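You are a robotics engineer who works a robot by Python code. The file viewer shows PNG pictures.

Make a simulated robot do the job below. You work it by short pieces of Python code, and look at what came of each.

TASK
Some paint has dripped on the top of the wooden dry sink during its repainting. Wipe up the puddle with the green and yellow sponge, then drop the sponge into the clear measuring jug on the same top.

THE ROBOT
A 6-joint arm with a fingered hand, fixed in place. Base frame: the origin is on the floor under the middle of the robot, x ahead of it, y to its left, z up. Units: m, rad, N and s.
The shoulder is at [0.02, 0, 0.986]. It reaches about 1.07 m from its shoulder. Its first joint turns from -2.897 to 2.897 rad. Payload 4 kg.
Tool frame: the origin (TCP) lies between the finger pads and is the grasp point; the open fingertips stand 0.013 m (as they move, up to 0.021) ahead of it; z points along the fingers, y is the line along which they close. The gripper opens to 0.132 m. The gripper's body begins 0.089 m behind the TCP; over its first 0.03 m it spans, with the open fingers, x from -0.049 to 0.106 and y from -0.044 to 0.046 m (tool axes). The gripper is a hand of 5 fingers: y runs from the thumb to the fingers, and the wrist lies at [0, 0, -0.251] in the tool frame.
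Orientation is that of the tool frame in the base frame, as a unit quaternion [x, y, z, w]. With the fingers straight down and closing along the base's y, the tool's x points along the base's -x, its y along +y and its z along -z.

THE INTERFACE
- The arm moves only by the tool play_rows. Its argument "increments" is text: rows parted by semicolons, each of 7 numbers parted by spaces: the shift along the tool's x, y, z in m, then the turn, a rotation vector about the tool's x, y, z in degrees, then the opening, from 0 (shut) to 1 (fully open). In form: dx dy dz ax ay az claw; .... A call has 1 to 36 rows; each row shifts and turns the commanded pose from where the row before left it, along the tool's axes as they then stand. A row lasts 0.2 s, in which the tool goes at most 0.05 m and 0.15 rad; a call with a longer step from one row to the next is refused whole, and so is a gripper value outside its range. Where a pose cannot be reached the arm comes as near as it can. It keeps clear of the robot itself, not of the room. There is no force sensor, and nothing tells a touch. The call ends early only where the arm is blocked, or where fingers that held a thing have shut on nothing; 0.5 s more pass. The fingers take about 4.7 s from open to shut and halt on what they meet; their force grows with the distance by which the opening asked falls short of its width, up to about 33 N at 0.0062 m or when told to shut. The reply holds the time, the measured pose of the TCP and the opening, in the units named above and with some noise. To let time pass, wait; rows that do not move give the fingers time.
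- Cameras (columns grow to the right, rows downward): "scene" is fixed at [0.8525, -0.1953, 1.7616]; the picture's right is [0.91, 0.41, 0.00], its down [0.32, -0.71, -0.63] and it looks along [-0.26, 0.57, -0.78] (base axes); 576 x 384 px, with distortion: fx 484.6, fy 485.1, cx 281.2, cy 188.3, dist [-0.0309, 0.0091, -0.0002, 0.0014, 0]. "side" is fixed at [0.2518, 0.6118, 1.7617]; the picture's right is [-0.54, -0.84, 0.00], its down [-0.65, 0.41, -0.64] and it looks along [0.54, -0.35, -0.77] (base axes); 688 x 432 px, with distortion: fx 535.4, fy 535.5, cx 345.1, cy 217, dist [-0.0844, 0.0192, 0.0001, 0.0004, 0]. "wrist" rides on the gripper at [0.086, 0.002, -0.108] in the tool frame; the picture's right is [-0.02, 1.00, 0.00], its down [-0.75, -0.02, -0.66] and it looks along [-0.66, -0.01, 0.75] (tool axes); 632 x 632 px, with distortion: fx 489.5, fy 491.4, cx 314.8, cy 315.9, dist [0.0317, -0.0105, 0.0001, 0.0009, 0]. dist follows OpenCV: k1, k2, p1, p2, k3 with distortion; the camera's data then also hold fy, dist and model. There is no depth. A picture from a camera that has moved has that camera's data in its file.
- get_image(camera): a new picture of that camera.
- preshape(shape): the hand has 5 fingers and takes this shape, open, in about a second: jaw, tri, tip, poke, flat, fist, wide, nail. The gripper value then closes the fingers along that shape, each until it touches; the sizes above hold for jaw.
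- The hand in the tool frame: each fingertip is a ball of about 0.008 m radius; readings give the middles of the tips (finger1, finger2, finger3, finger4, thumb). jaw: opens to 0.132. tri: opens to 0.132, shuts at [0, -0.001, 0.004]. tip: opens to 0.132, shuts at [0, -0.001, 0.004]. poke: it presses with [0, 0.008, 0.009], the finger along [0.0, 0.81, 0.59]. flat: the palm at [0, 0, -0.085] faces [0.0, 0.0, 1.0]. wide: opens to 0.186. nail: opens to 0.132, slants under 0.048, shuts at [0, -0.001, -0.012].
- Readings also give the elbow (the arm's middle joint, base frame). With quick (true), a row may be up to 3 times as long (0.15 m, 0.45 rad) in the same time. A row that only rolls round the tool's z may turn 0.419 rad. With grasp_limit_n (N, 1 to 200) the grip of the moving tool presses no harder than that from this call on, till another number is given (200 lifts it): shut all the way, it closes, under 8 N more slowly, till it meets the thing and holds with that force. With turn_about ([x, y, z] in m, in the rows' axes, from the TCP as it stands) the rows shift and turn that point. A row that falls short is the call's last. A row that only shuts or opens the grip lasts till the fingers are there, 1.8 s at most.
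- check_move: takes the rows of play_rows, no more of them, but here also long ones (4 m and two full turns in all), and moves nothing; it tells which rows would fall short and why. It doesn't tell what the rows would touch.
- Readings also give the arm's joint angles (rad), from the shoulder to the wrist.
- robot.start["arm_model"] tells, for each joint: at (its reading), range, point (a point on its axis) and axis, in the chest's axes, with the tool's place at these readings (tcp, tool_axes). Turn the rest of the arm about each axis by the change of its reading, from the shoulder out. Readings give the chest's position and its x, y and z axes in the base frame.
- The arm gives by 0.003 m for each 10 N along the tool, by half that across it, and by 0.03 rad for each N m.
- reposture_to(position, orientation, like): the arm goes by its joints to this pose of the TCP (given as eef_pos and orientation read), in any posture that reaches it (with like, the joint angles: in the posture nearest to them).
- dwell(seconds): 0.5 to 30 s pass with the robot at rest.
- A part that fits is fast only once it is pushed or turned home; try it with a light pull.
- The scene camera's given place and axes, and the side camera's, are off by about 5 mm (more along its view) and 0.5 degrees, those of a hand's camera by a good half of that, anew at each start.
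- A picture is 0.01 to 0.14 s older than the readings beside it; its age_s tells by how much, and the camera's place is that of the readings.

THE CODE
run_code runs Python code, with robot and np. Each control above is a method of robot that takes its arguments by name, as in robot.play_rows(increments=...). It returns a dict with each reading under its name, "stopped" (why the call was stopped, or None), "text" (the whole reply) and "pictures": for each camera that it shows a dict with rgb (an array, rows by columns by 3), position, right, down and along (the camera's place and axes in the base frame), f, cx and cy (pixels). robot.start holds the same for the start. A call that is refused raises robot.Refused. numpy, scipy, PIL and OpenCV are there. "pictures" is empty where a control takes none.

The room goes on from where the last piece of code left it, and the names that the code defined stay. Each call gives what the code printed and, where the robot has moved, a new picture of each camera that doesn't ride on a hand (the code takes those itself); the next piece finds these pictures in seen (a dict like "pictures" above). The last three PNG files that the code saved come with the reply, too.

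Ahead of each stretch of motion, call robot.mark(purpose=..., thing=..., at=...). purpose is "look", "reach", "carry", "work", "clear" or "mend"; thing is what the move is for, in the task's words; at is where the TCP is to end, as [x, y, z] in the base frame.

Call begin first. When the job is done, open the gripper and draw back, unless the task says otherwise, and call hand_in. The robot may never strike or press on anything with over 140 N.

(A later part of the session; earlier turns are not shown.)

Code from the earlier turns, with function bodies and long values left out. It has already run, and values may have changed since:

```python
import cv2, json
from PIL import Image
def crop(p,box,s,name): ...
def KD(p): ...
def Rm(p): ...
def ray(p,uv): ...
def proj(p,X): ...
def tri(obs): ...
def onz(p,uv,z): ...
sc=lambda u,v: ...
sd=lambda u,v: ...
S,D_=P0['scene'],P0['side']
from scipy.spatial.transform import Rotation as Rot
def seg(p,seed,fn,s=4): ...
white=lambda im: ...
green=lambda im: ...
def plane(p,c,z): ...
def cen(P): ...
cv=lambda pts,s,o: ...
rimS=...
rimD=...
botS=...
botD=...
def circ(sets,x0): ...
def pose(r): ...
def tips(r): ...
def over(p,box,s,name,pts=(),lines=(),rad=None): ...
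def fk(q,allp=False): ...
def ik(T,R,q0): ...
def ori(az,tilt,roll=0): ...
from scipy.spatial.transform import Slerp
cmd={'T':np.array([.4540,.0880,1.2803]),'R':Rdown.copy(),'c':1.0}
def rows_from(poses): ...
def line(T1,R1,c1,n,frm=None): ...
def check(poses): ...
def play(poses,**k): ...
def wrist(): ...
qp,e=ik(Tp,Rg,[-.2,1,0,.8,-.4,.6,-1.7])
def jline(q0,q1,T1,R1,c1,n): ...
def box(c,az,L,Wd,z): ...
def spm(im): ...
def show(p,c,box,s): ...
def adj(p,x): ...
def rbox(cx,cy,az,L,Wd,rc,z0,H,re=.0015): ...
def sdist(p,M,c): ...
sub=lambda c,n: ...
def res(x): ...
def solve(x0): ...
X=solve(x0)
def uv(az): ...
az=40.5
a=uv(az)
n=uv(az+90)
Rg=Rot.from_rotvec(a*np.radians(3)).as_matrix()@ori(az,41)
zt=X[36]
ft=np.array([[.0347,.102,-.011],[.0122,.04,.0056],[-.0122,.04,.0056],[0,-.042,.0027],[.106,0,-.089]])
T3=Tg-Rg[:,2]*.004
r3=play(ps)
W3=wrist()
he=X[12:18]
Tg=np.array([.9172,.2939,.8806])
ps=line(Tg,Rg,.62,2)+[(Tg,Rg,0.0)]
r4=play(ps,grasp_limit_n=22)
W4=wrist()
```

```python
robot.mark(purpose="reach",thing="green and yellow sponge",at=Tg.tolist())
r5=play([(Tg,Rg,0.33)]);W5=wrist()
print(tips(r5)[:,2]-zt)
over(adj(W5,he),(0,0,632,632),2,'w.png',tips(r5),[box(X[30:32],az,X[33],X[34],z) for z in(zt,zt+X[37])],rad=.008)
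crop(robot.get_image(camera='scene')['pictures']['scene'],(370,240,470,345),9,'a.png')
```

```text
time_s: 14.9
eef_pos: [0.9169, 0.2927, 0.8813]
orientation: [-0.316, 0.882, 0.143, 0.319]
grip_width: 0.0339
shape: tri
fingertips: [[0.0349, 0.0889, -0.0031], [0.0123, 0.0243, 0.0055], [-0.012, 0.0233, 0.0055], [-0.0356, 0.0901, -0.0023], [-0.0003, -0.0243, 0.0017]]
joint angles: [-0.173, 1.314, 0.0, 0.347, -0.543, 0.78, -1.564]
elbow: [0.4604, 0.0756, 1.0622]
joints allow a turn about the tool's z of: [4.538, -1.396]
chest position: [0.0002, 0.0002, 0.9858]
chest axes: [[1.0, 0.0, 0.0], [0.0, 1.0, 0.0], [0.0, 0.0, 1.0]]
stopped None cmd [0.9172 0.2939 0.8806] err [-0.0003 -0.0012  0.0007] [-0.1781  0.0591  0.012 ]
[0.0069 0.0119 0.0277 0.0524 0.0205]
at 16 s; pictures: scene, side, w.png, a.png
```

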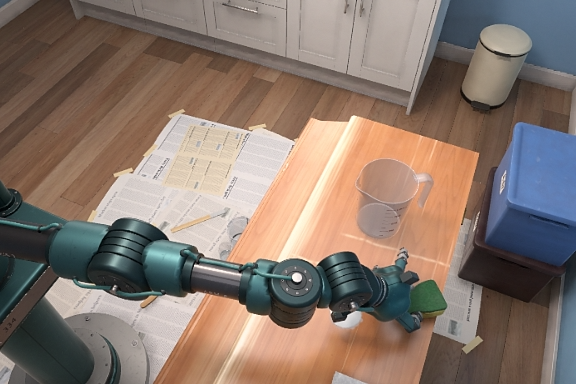

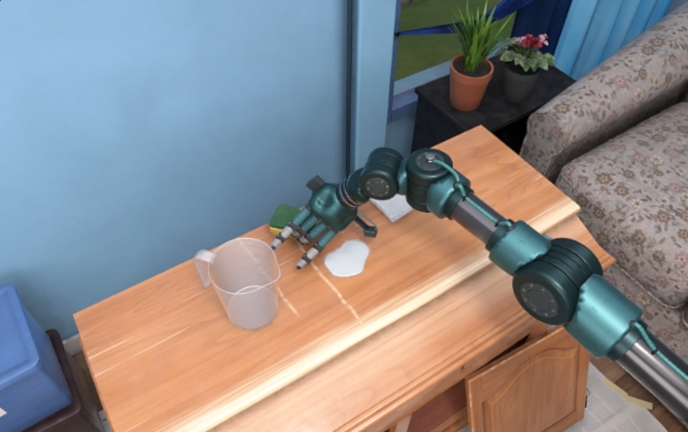

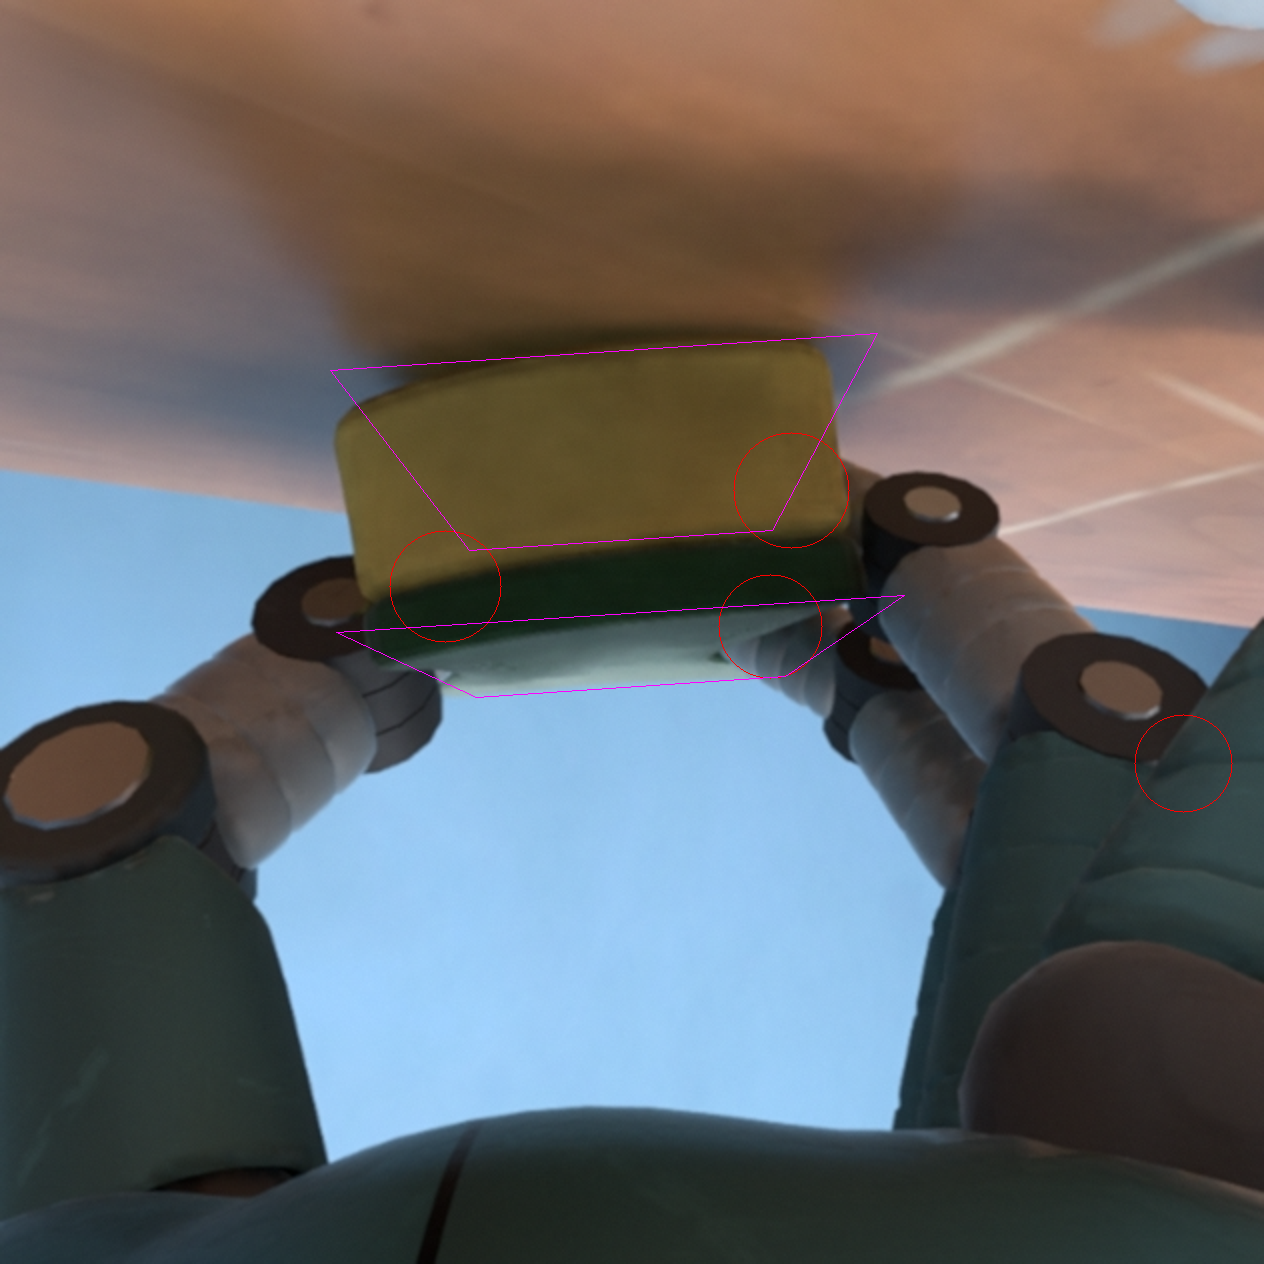

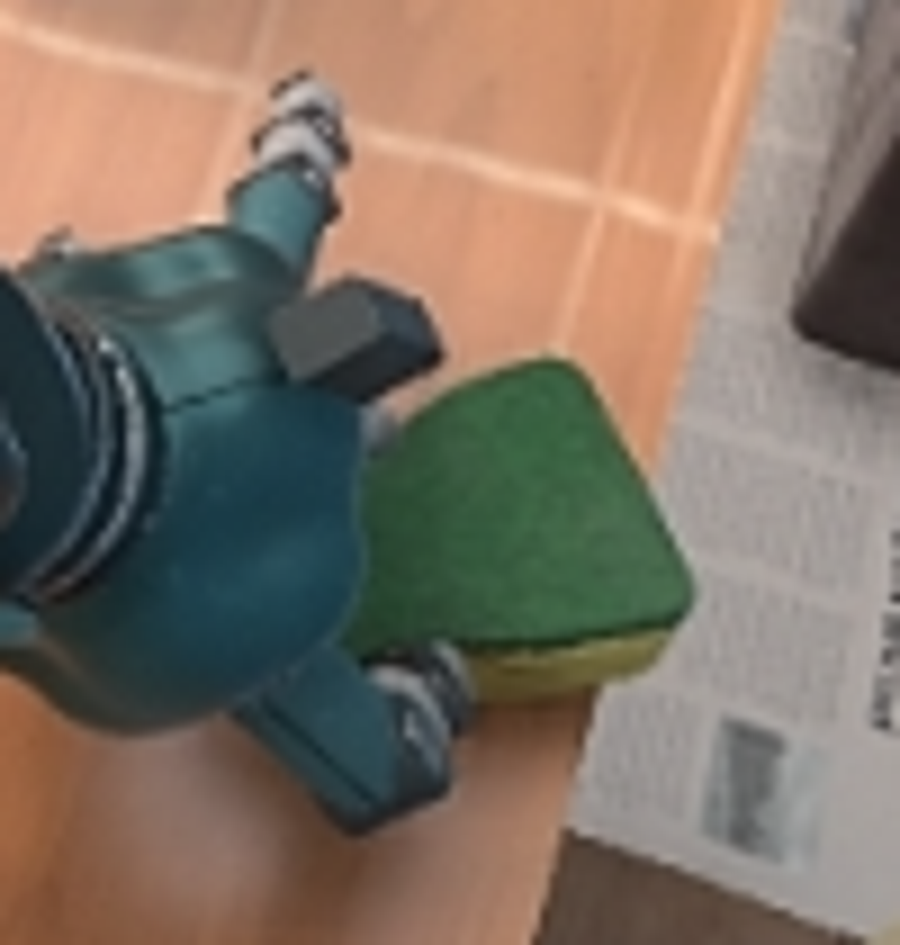

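```python
def cams():
    return adj(robot.get_image(camera='scene')['pictures']['scene'],X[:6]),adj(robot.get_image(camera='side')['pictures']['side'],X[6:12])
Sa,Da=adj(S,X[:6]),adj(D_,X[6:12])
rim=circ([(Sa,rimS),(Da,rimD)],[.78,.48,1.0,.06]);bot=circ([(Sa,botS),(Da,botD)],[.78,.48,.86,.05]);print(rim,bot)
print('spout',tri([(Sa,cv([(140,362)],9,(340,145))[0]),(Da,cv([(853,435)],9,(185,228))[0])]))
def top(p,z=None,x=(.66,.98),y=(.08,.44),s=2000,grid=True):
    z=zt if z is None else z
    xs=np.arange(x[0],x[1],1/s);ys=np.arange(y[1],y[0],-1/s);G=np.stack(np.meshgrid(xs,ys),-1)
    P=np.c_[G.reshape(-1,2),np.full(G.shape[0]*G.shape[1],z)]
    c=(P-p['position'])@Rm(p).T;K,D=KD(p);u=c[:,:2]/c[:,2:];r2=(u**2).sum(1,keepdims=True)
    ud=u*(1+D[0]*r2+D[1]*r2**2)+np.c_[2*D[2]*u[:,0]*u[:,1]+D[3]*(r2[:,0]+2*u[:,0]**2),D[2]*(r2[:,0]+2*u[:,1]**2)+2*D[3]*u[:,0]*u[:,1]]
    m=(ud*[K[0,0],K[1,1]]+[K[0,2],K[1,2]]);m[(c[:,2]<.01)|(r2[:,0]>1.5)]=-10;m=m.reshape(G.shape).astype(np.float32)
    im=cv2.remap(np.asarray(p['rgb']),m[...,0],m[...,1],cv2.INTER_CUBIC)
    if grid:
      for gx in np.arange(.7,x[1],.05):
        for gy in np.arange(.1,y[1],.05): cv2.drawMarker(im,(int((gx-x[0])*s),int((y[1]-gy)*s)),(0,0,255),cv2.MARKER_CROSS,6)
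        cv2.putText(im,'%.2f'%gx,(int((gx-x[0])*s)-15,12),0,.4,(0,0,255))
      for gy in np.arange(.1,y[1],.05): cv2.putText(im,'%.2f'%gy,(0,int((y[1]-gy)*s)+4),0,.4,(0,0,255))
    return im
s_,d_=cams()
Image.fromarray(np.hstack([top(Da),top(d_)])).save('a.png')
for p_ in (Da,d_):
    P=plane(p_,seg(p_,(347,258),white),zt+.001);print(cen(P),P.min(0),P.max(0))
```

```text
(array([0.7999, 0.4701, 1.0017, 0.0589]), np.float64(0.0007534538026086692)) (array([0.8001, 0.47  , 0.8591, 0.0485]), np.float64(0.0011176357740977473))
spout (array([0.7425, 0.4268, 1.0047]), [0.0004, 0.0004])
(array([0.7994, 0.251 ]), 55.366320708771234) [0.7585 0.1997 0.8595] [0.8366 0.2978 0.8595]
(array([0.7995, 0.2504]), 61.99593049224001) [0.7559 0.1982 0.8595] [0.8395 0.2996 0.8595]
at 16 s; pictures: a.png
```

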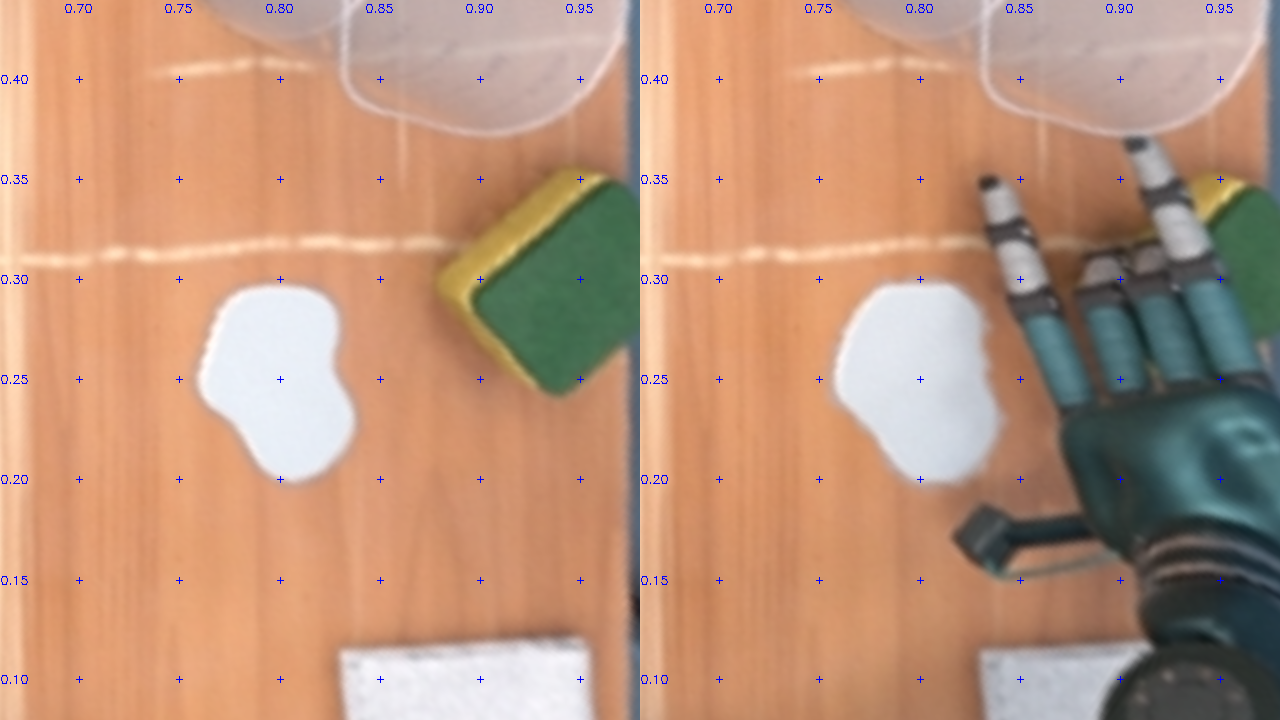

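```python
def wp(cx,cy,z,az,side=8,tilt=39):
    R=Rot.from_rotvec(uv(az)*np.radians(side)).as_matrix()@ori(az,tilt)
    return np.array([cx,cy,z])-uv(az)*.0175,R
JUG=np.array([.80,.47])
def jugclear(ps,ft):
    m=9
    for t,R,c in ps:
        P=t+ft@R.T;d=np.linalg.norm(P[:,:2]-JUG,axis=1)-(.05+(P[:,2]-zt)*.07)-.01;m=min(m,d.min())
    return m
ft=np.array(r5['fingertips']);ftw=np.vstack([ft,[[.035,.103,-.012],[-.035,.103,-.012]]])
zw=.8785
T1,R1=wp(.80,.293,zw,22);print((T1+ft@R1.T)[:,2]-zt)
N=12;ps=line(T1,R1,.33,N)
T0=cmd['T'].copy();ps2=[]
sl=Slerp([0,1],Rot.from_matrix([cmd['R'],R1]))
for i in range(1,N+1):
    s=.5-.5*np.cos(np.pi*i/N)
    B=[T0,T0+[-.022,-.005,.04],T1+[0,0,.045],T1]
    t=(1-s)**3*B[0]+3*(1-s)**2*s*B[1]+3*(1-s)*s*s*B[2]+s**3*B[3]
    ps2.append((t,sl(min(1,3*s*s-2*s**3)).as_matrix(),.33))
print(jugclear(ps2,ftw));ck=robot.check_move(increments=rows_from(ps2)[0])['text'];print(ck)
if 'every row' in ck:
    robot.mark(purpose="carry",thing="green and yellow sponge",at=T1.tolist())
    r6=play(ps2);W6=wrist();print(tips(r6)[:,2]-zt)
    over(adj(W6,he),(0,0,632,632),2,'w.png',tips(r6),[box([.80,.293],22,X[33],X[34],zt)],rad=.008)
    s_,d_=cams();Image.fromarray(np.hstack([top(s_),top(d_)])).save('a.png')
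```

```text
[0.013  0.0115 0.0265 0.0565 0.0155]
0.020170591189413216
every row is in reach
fingertips at the last pose, as now bent (base frame): [[0.721, 0.363, 0.873], [0.768, 0.311, 0.87], [0.786, 0.314, 0.885], [0.774, 0.378, 0.916], [0.797, 0.259, 0.872]]
time_s: 18.5
eef_pos: [0.7842, 0.2855, 0.878]
orientation: [-0.16, 0.927, 0.129, 0.313]
grip_width: 0.0394
shape: tri
fingertips: [[0.035, 0.101, -0.0093], [0.012, 0.0278, 0.006], [-0.0121, 0.0277, 0.0061], [-0.0356, 0.0989, -0.0089], [-0.0002, -0.0313, 0.0027]]
joint angles: [-0.288, 0.817, 0.0, 1.442, -0.175, 0.208, -1.525]
elbow: [0.3657, 0.1019, 1.2656]
joints allow a turn about the tool's z of: [4.538, -1.396]
chest position: [0.0002, 0.0002, 0.9858]
chest axes: [[1.0, 0.0, 0.0], [0.0, 1.0, 0.0], [0.0, 0.0, 1.0]]
stopped None cmd [0.7838 0.2864 0.8785] err [ 0.0004 -0.0009 -0.0005] [-0.0427  0.0889  0.4264]
[0.019  0.0113 0.0262 0.0623 0.0132]
at 19 s; pictures: scene, side, w.png, a.png
```

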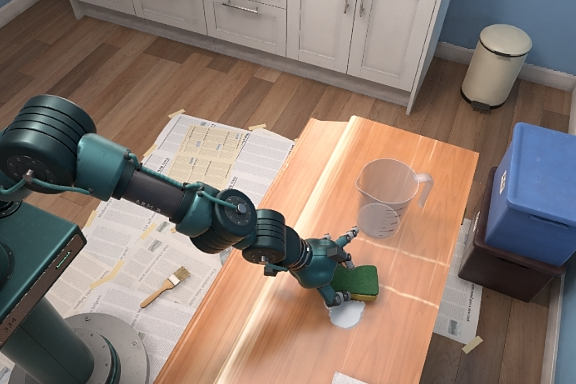

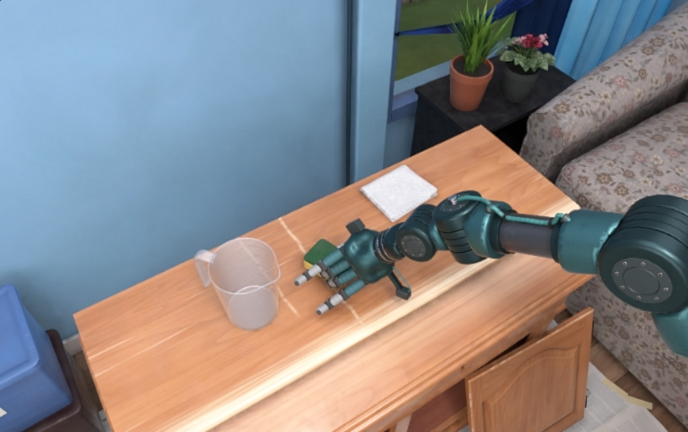

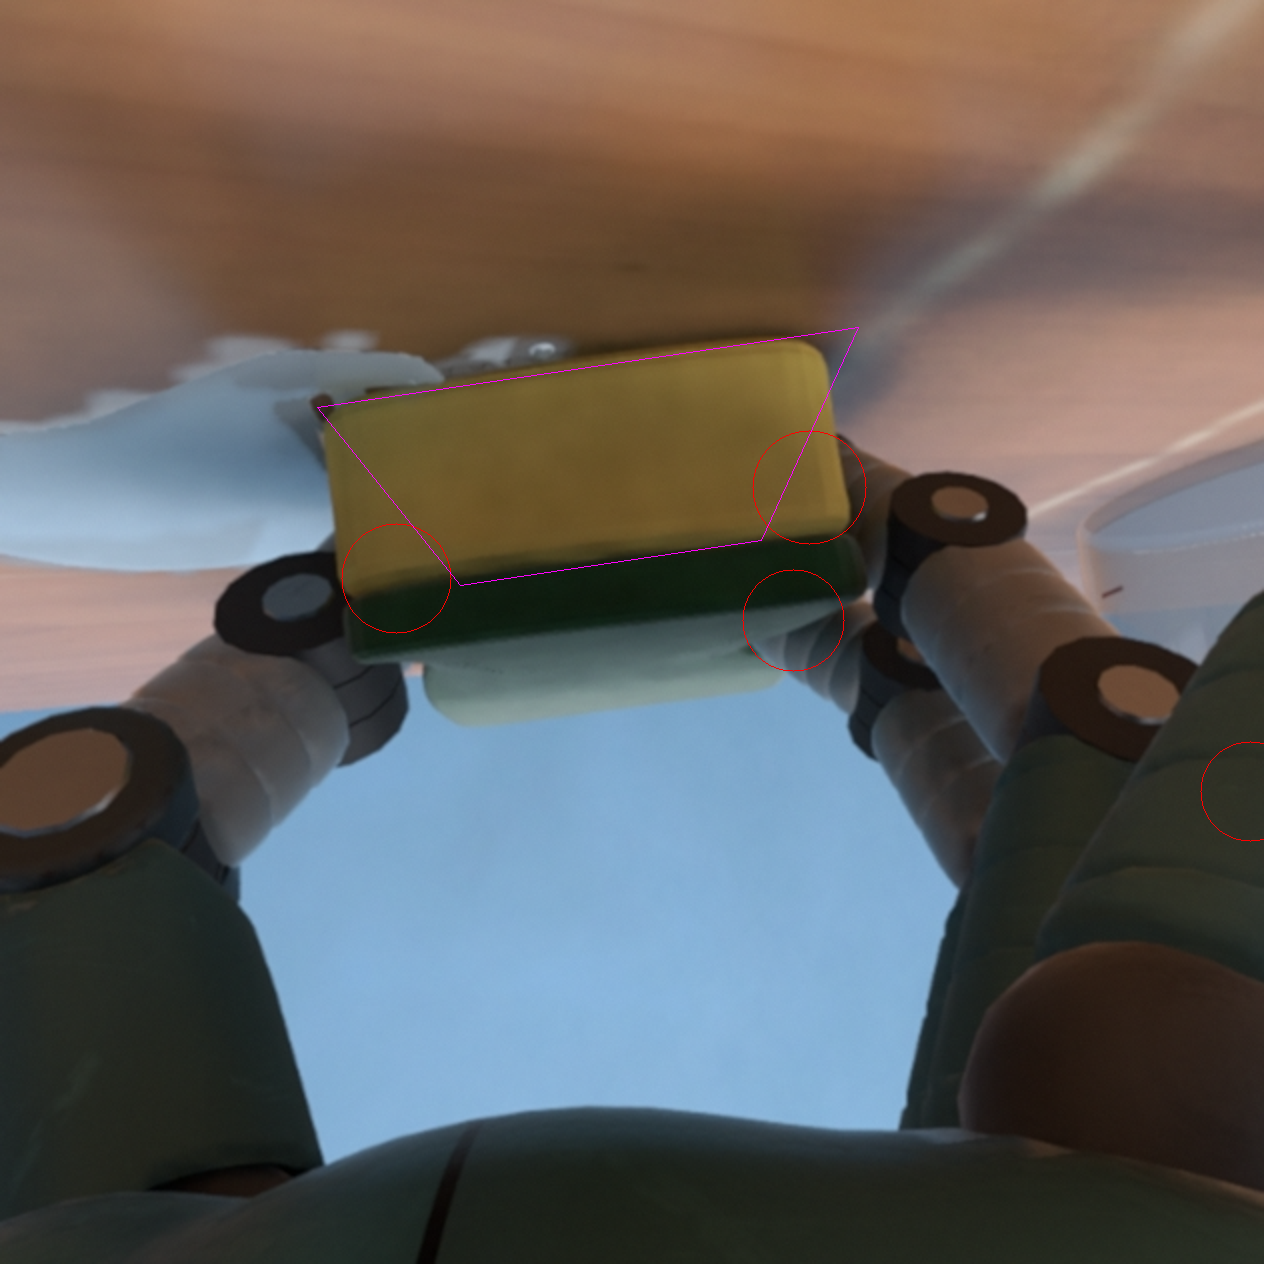

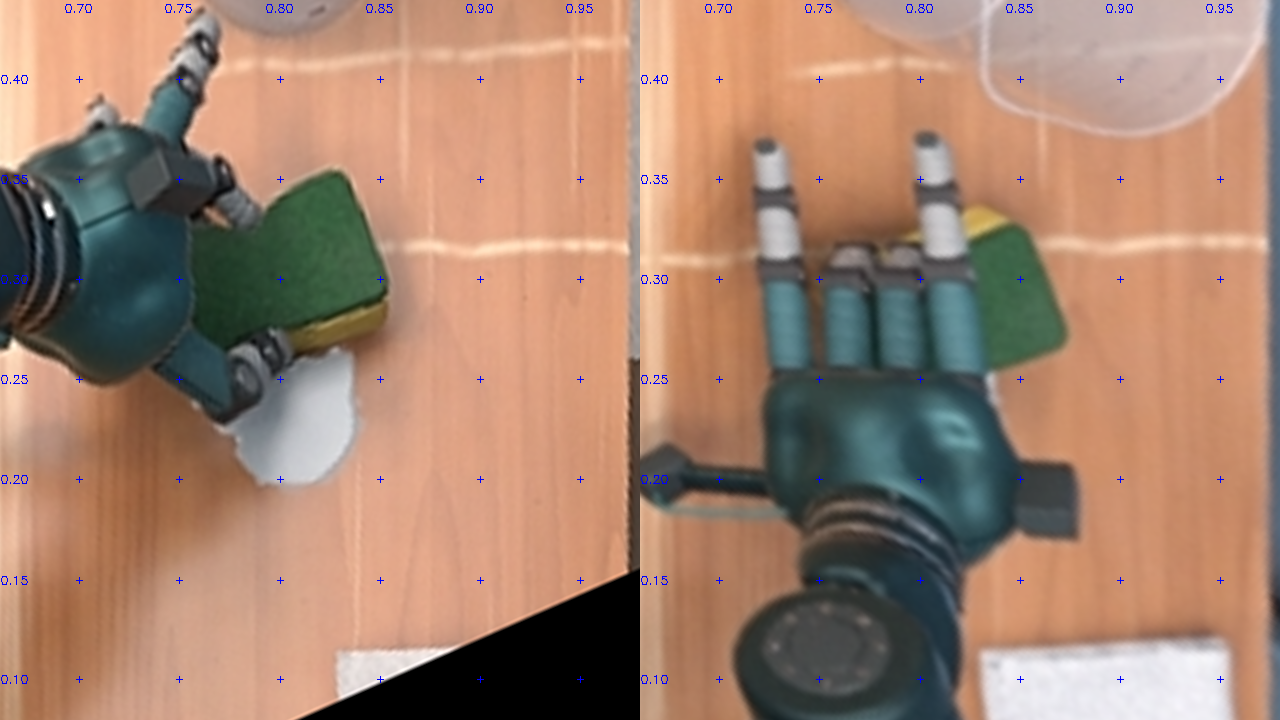

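```python
from scipy.interpolate import PchipInterpolator
def stroke(keys,n,c=.33):
    K=np.array(keys,float);d=np.r_[0,np.cumsum(np.linalg.norm(np.diff(K[:,:3],axis=0),axis=1))];f=PchipInterpolator(d,K)
    v=np.minimum(np.minimum(np.arange(1,n+1),np.arange(n,0,-1)),2.5);s=np.cumsum(v)/v.sum()*d[-1]
    return [(*wp(*f(x)),c) for x in s]
keys=[(.80,.293,zw,22,8),(.792,.275,zw,18,7),(.793,.245,zw,12,6),(.801,.212,zw,10,6),(.803,.18,zw,10,6)]
ps=stroke(keys,24);print(jugclear(ps,ftw))
robot.mark(purpose="work",thing="puddle of paint",at=ps[-1][0].tolist())
r7=play(ps);W7=wrist();print(tips(r7)[:,2]-zt)
over(adj(W7,he),(0,0,632,632),2,'w.png',[],[box(keys[-1][:2],keys[-1][3],X[33],X[34],zt)],rad=.008)
s_,d_=cams();Image.fromarray(np.hstack([top(s_),top(d_)])).save('a.png')
```

```text
0.02941275190508775
time_s: 24.3
eef_pos: [0.7859, 0.176, 0.8778]
orientation: [-0.064, 0.938, 0.08, 0.33]
grip_width: 0.0392
shape: tri
fingertips: [[0.035, 0.101, -0.0093], [0.012, 0.0278, 0.006], [-0.0121, 0.0277, 0.0061], [-0.0356, 0.0989, -0.0089], [-0.0002, -0.0313, 0.0027]]
joint angles: [-0.197, 0.754, 0.0, 1.578, -0.072, 0.124, -1.477]
elbow: [0.3533, 0.0662, 1.2875]
joints allow a turn about the tool's z of: [4.363, -1.396]
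chest position: [0.0002, 0.0002, 0.9858]
chest axes: [[1.0, 0.0, 0.0], [0.0, 1.0, 0.0], [0.0, 0.0, 1.0]]
stopped None cmd [0.7858 0.177  0.8785] err [ 0.0001 -0.001  -0.0007] [ 0.2459 -0.2683 -0.0116]
[0.0153 0.0102 0.0252 0.0593 0.014 ]
at 25 s; pictures: scene, side, w.png, a.png
```

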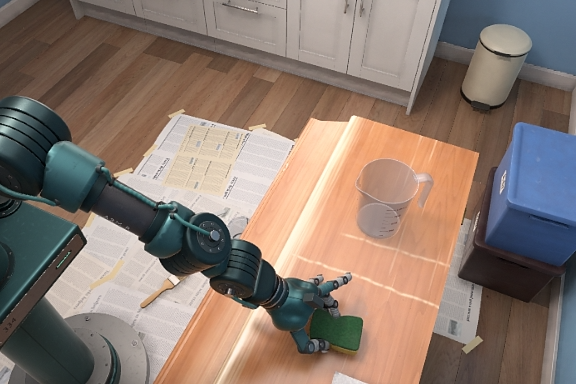

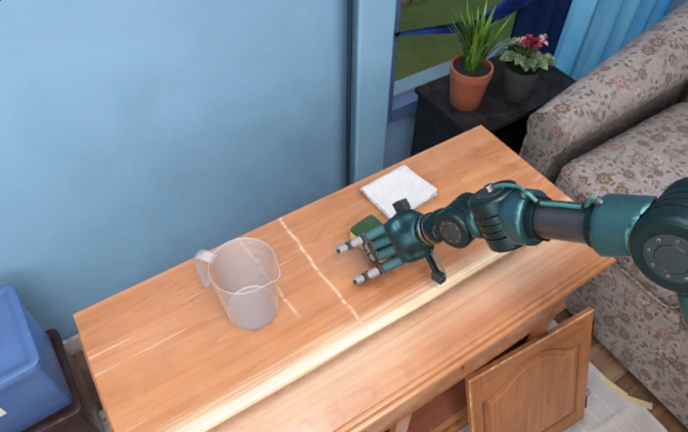

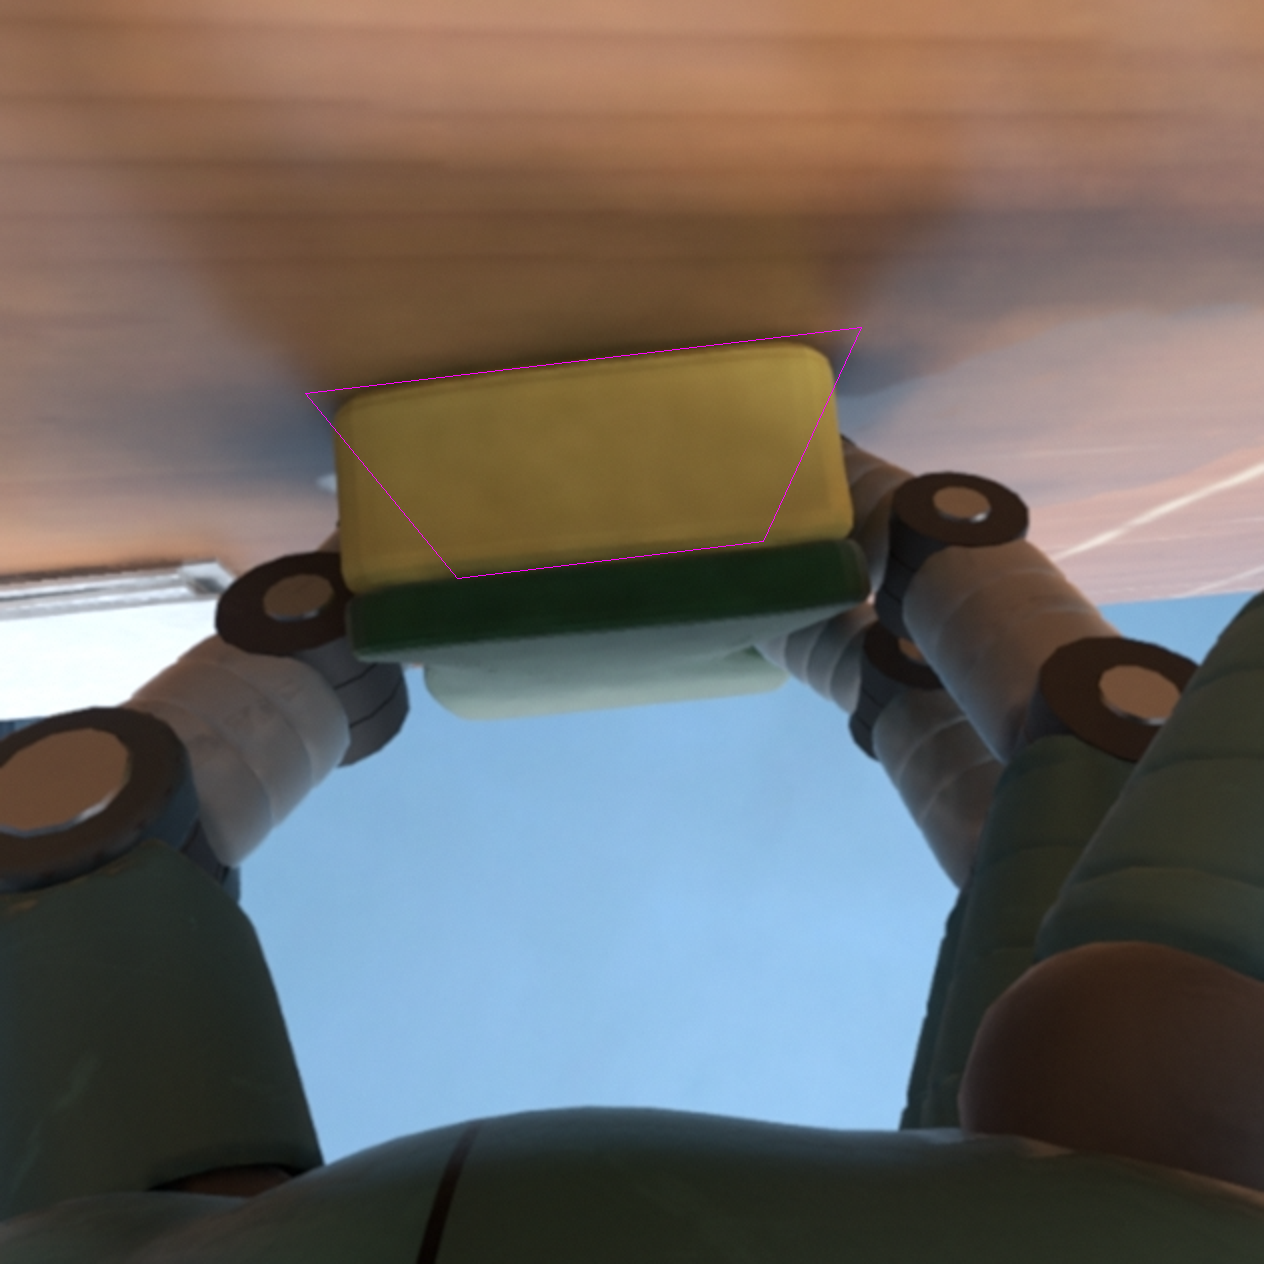

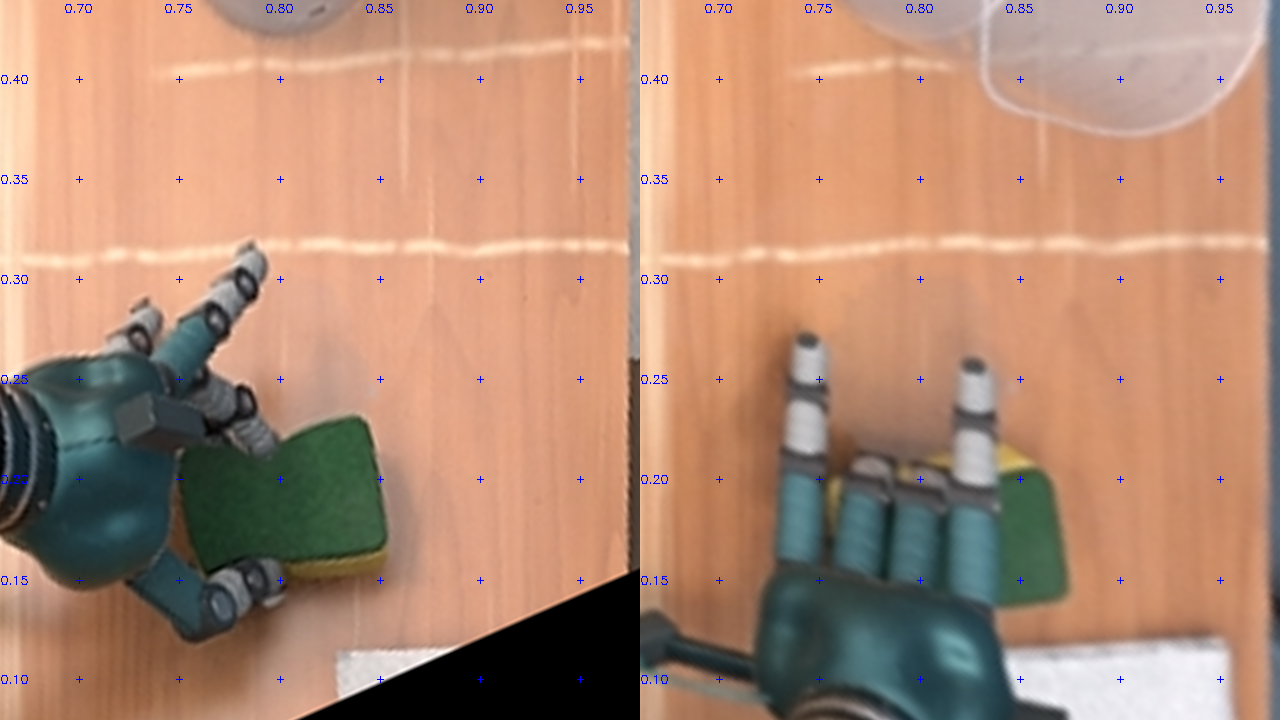

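```python
def resid(p,ref,**k):
    A=cv2.GaussianBlur(top(p,grid=False,**k).astype(np.float32),(0,0),3)+1;B=cv2.GaussianBlur(top(ref,grid=False,**k).astype(np.float32),(0,0),3)+1
    d=A[...,2]/A[...,0]-B[...,2]/B[...,0];d-=np.median(d)
    g=np.clip(80+d*1200,0,255).astype(np.uint8);return np.dstack([g]*3)
def report(name='a.png'):
    s_,d_=cams();Image.fromarray(np.vstack([np.hstack([top(s_),top(d_)]),np.hstack([resid(s_,Sa),resid(d_,Da)])])).save(name);return s_,d_
s_,d_=report()
crop(s_,(290,270,390,370),9,'b.png')
print(onz(adj(W7,he),(163,241),zt))
```

```text
[0.7927 0.1389 0.8585]
at 25 s; pictures: a.png, b.png
```

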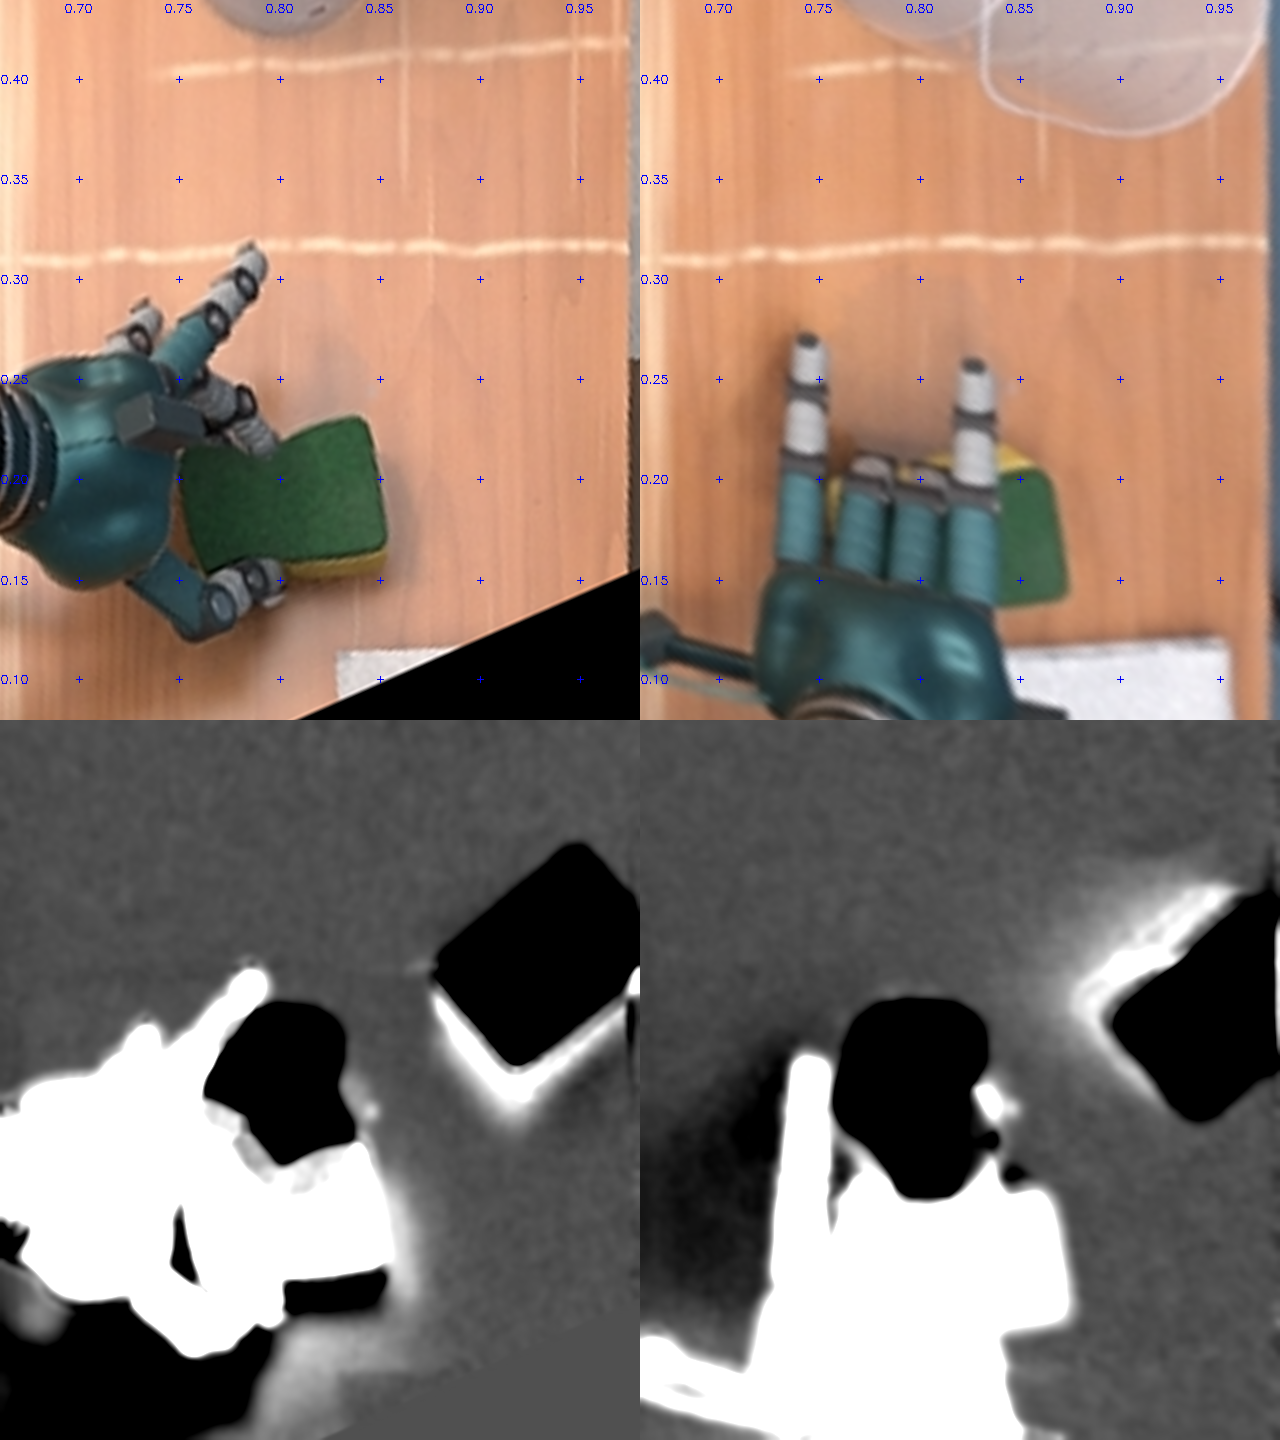

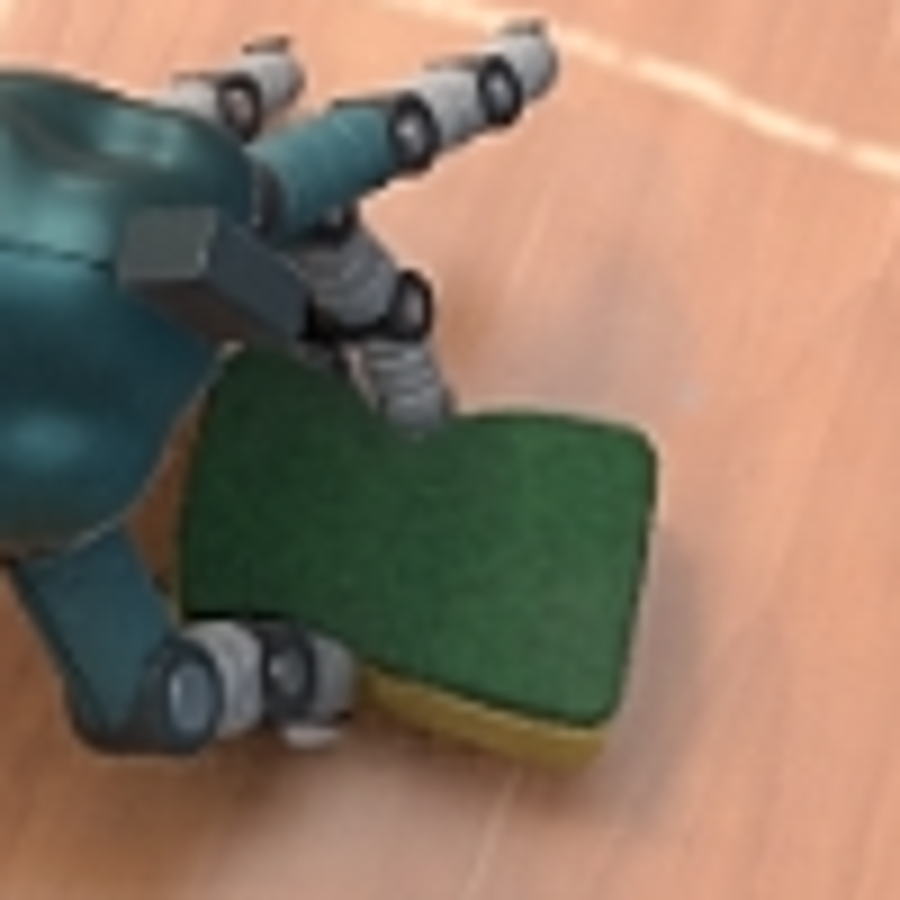

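```python
hop=stroke([(.803,.18,zw,10,6),(.797,.174,zw+.009,13,6),(.778,.148,zw+.009,23,6),(.775,.144,zw,25,6)],7)
keys=[(.775,.144,zw,25,6),(.795,.163,zw,22,6.5),(.803,.2,zw,18,7),(.806,.24,zw,18,7),(.80,.295,zw,22,7)]
ps=hop+stroke(keys,29);print(jugclear(ps,ftw))
robot.mark(purpose="work",thing="puddle of paint",at=ps[-1][0].tolist())
r8=play(ps);W8=wrist();print(tips(r8)[:,2]-zt)
over(adj(W8,he),(0,0,632,632),2,'w.png',[],[box(keys[-1][:2],keys[-1][3],X[33],X[34],zt)],rad=.008)
s_,d_=report();crop(s_,(290,265,395,384),8,'b.png')
```

```text
0.02552374346103157
time_s: 32.1
eef_pos: [0.7839, 0.2882, 0.8783]
orientation: [-0.157, 0.928, 0.121, 0.315]
grip_width: 0.0396
shape: tri
fingertips: [[0.035, 0.101, -0.0093], [0.012, 0.0278, 0.006], [-0.0121, 0.0277, 0.0061], [-0.0356, 0.0989, -0.0089], [-0.0002, -0.0313, 0.0027]]
joint angles: [-0.298, 0.815, 0.0, 1.443, -0.154, 0.206, -1.525]
elbow: [0.3627, 0.1071, 1.2706]
joints allow a turn about the tool's z of: [4.538, -1.396]
chest position: [0.0002, 0.0001, 0.9858]
chest axes: [[1.0, 0.0, 0.0], [0.0, 1.0, 0.0001], [0.0, -0.0001, 1.0]]
stopped None cmd [0.7838 0.2884 0.8785] err [ 0.0001 -0.0002 -0.0002] [ 0.1641  0.1855 -0.229 ]
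[0.0179 0.0112 0.0261 0.0613 0.0139]
at 32 s; pictures: scene, side, w.png, a.png, b.png
```

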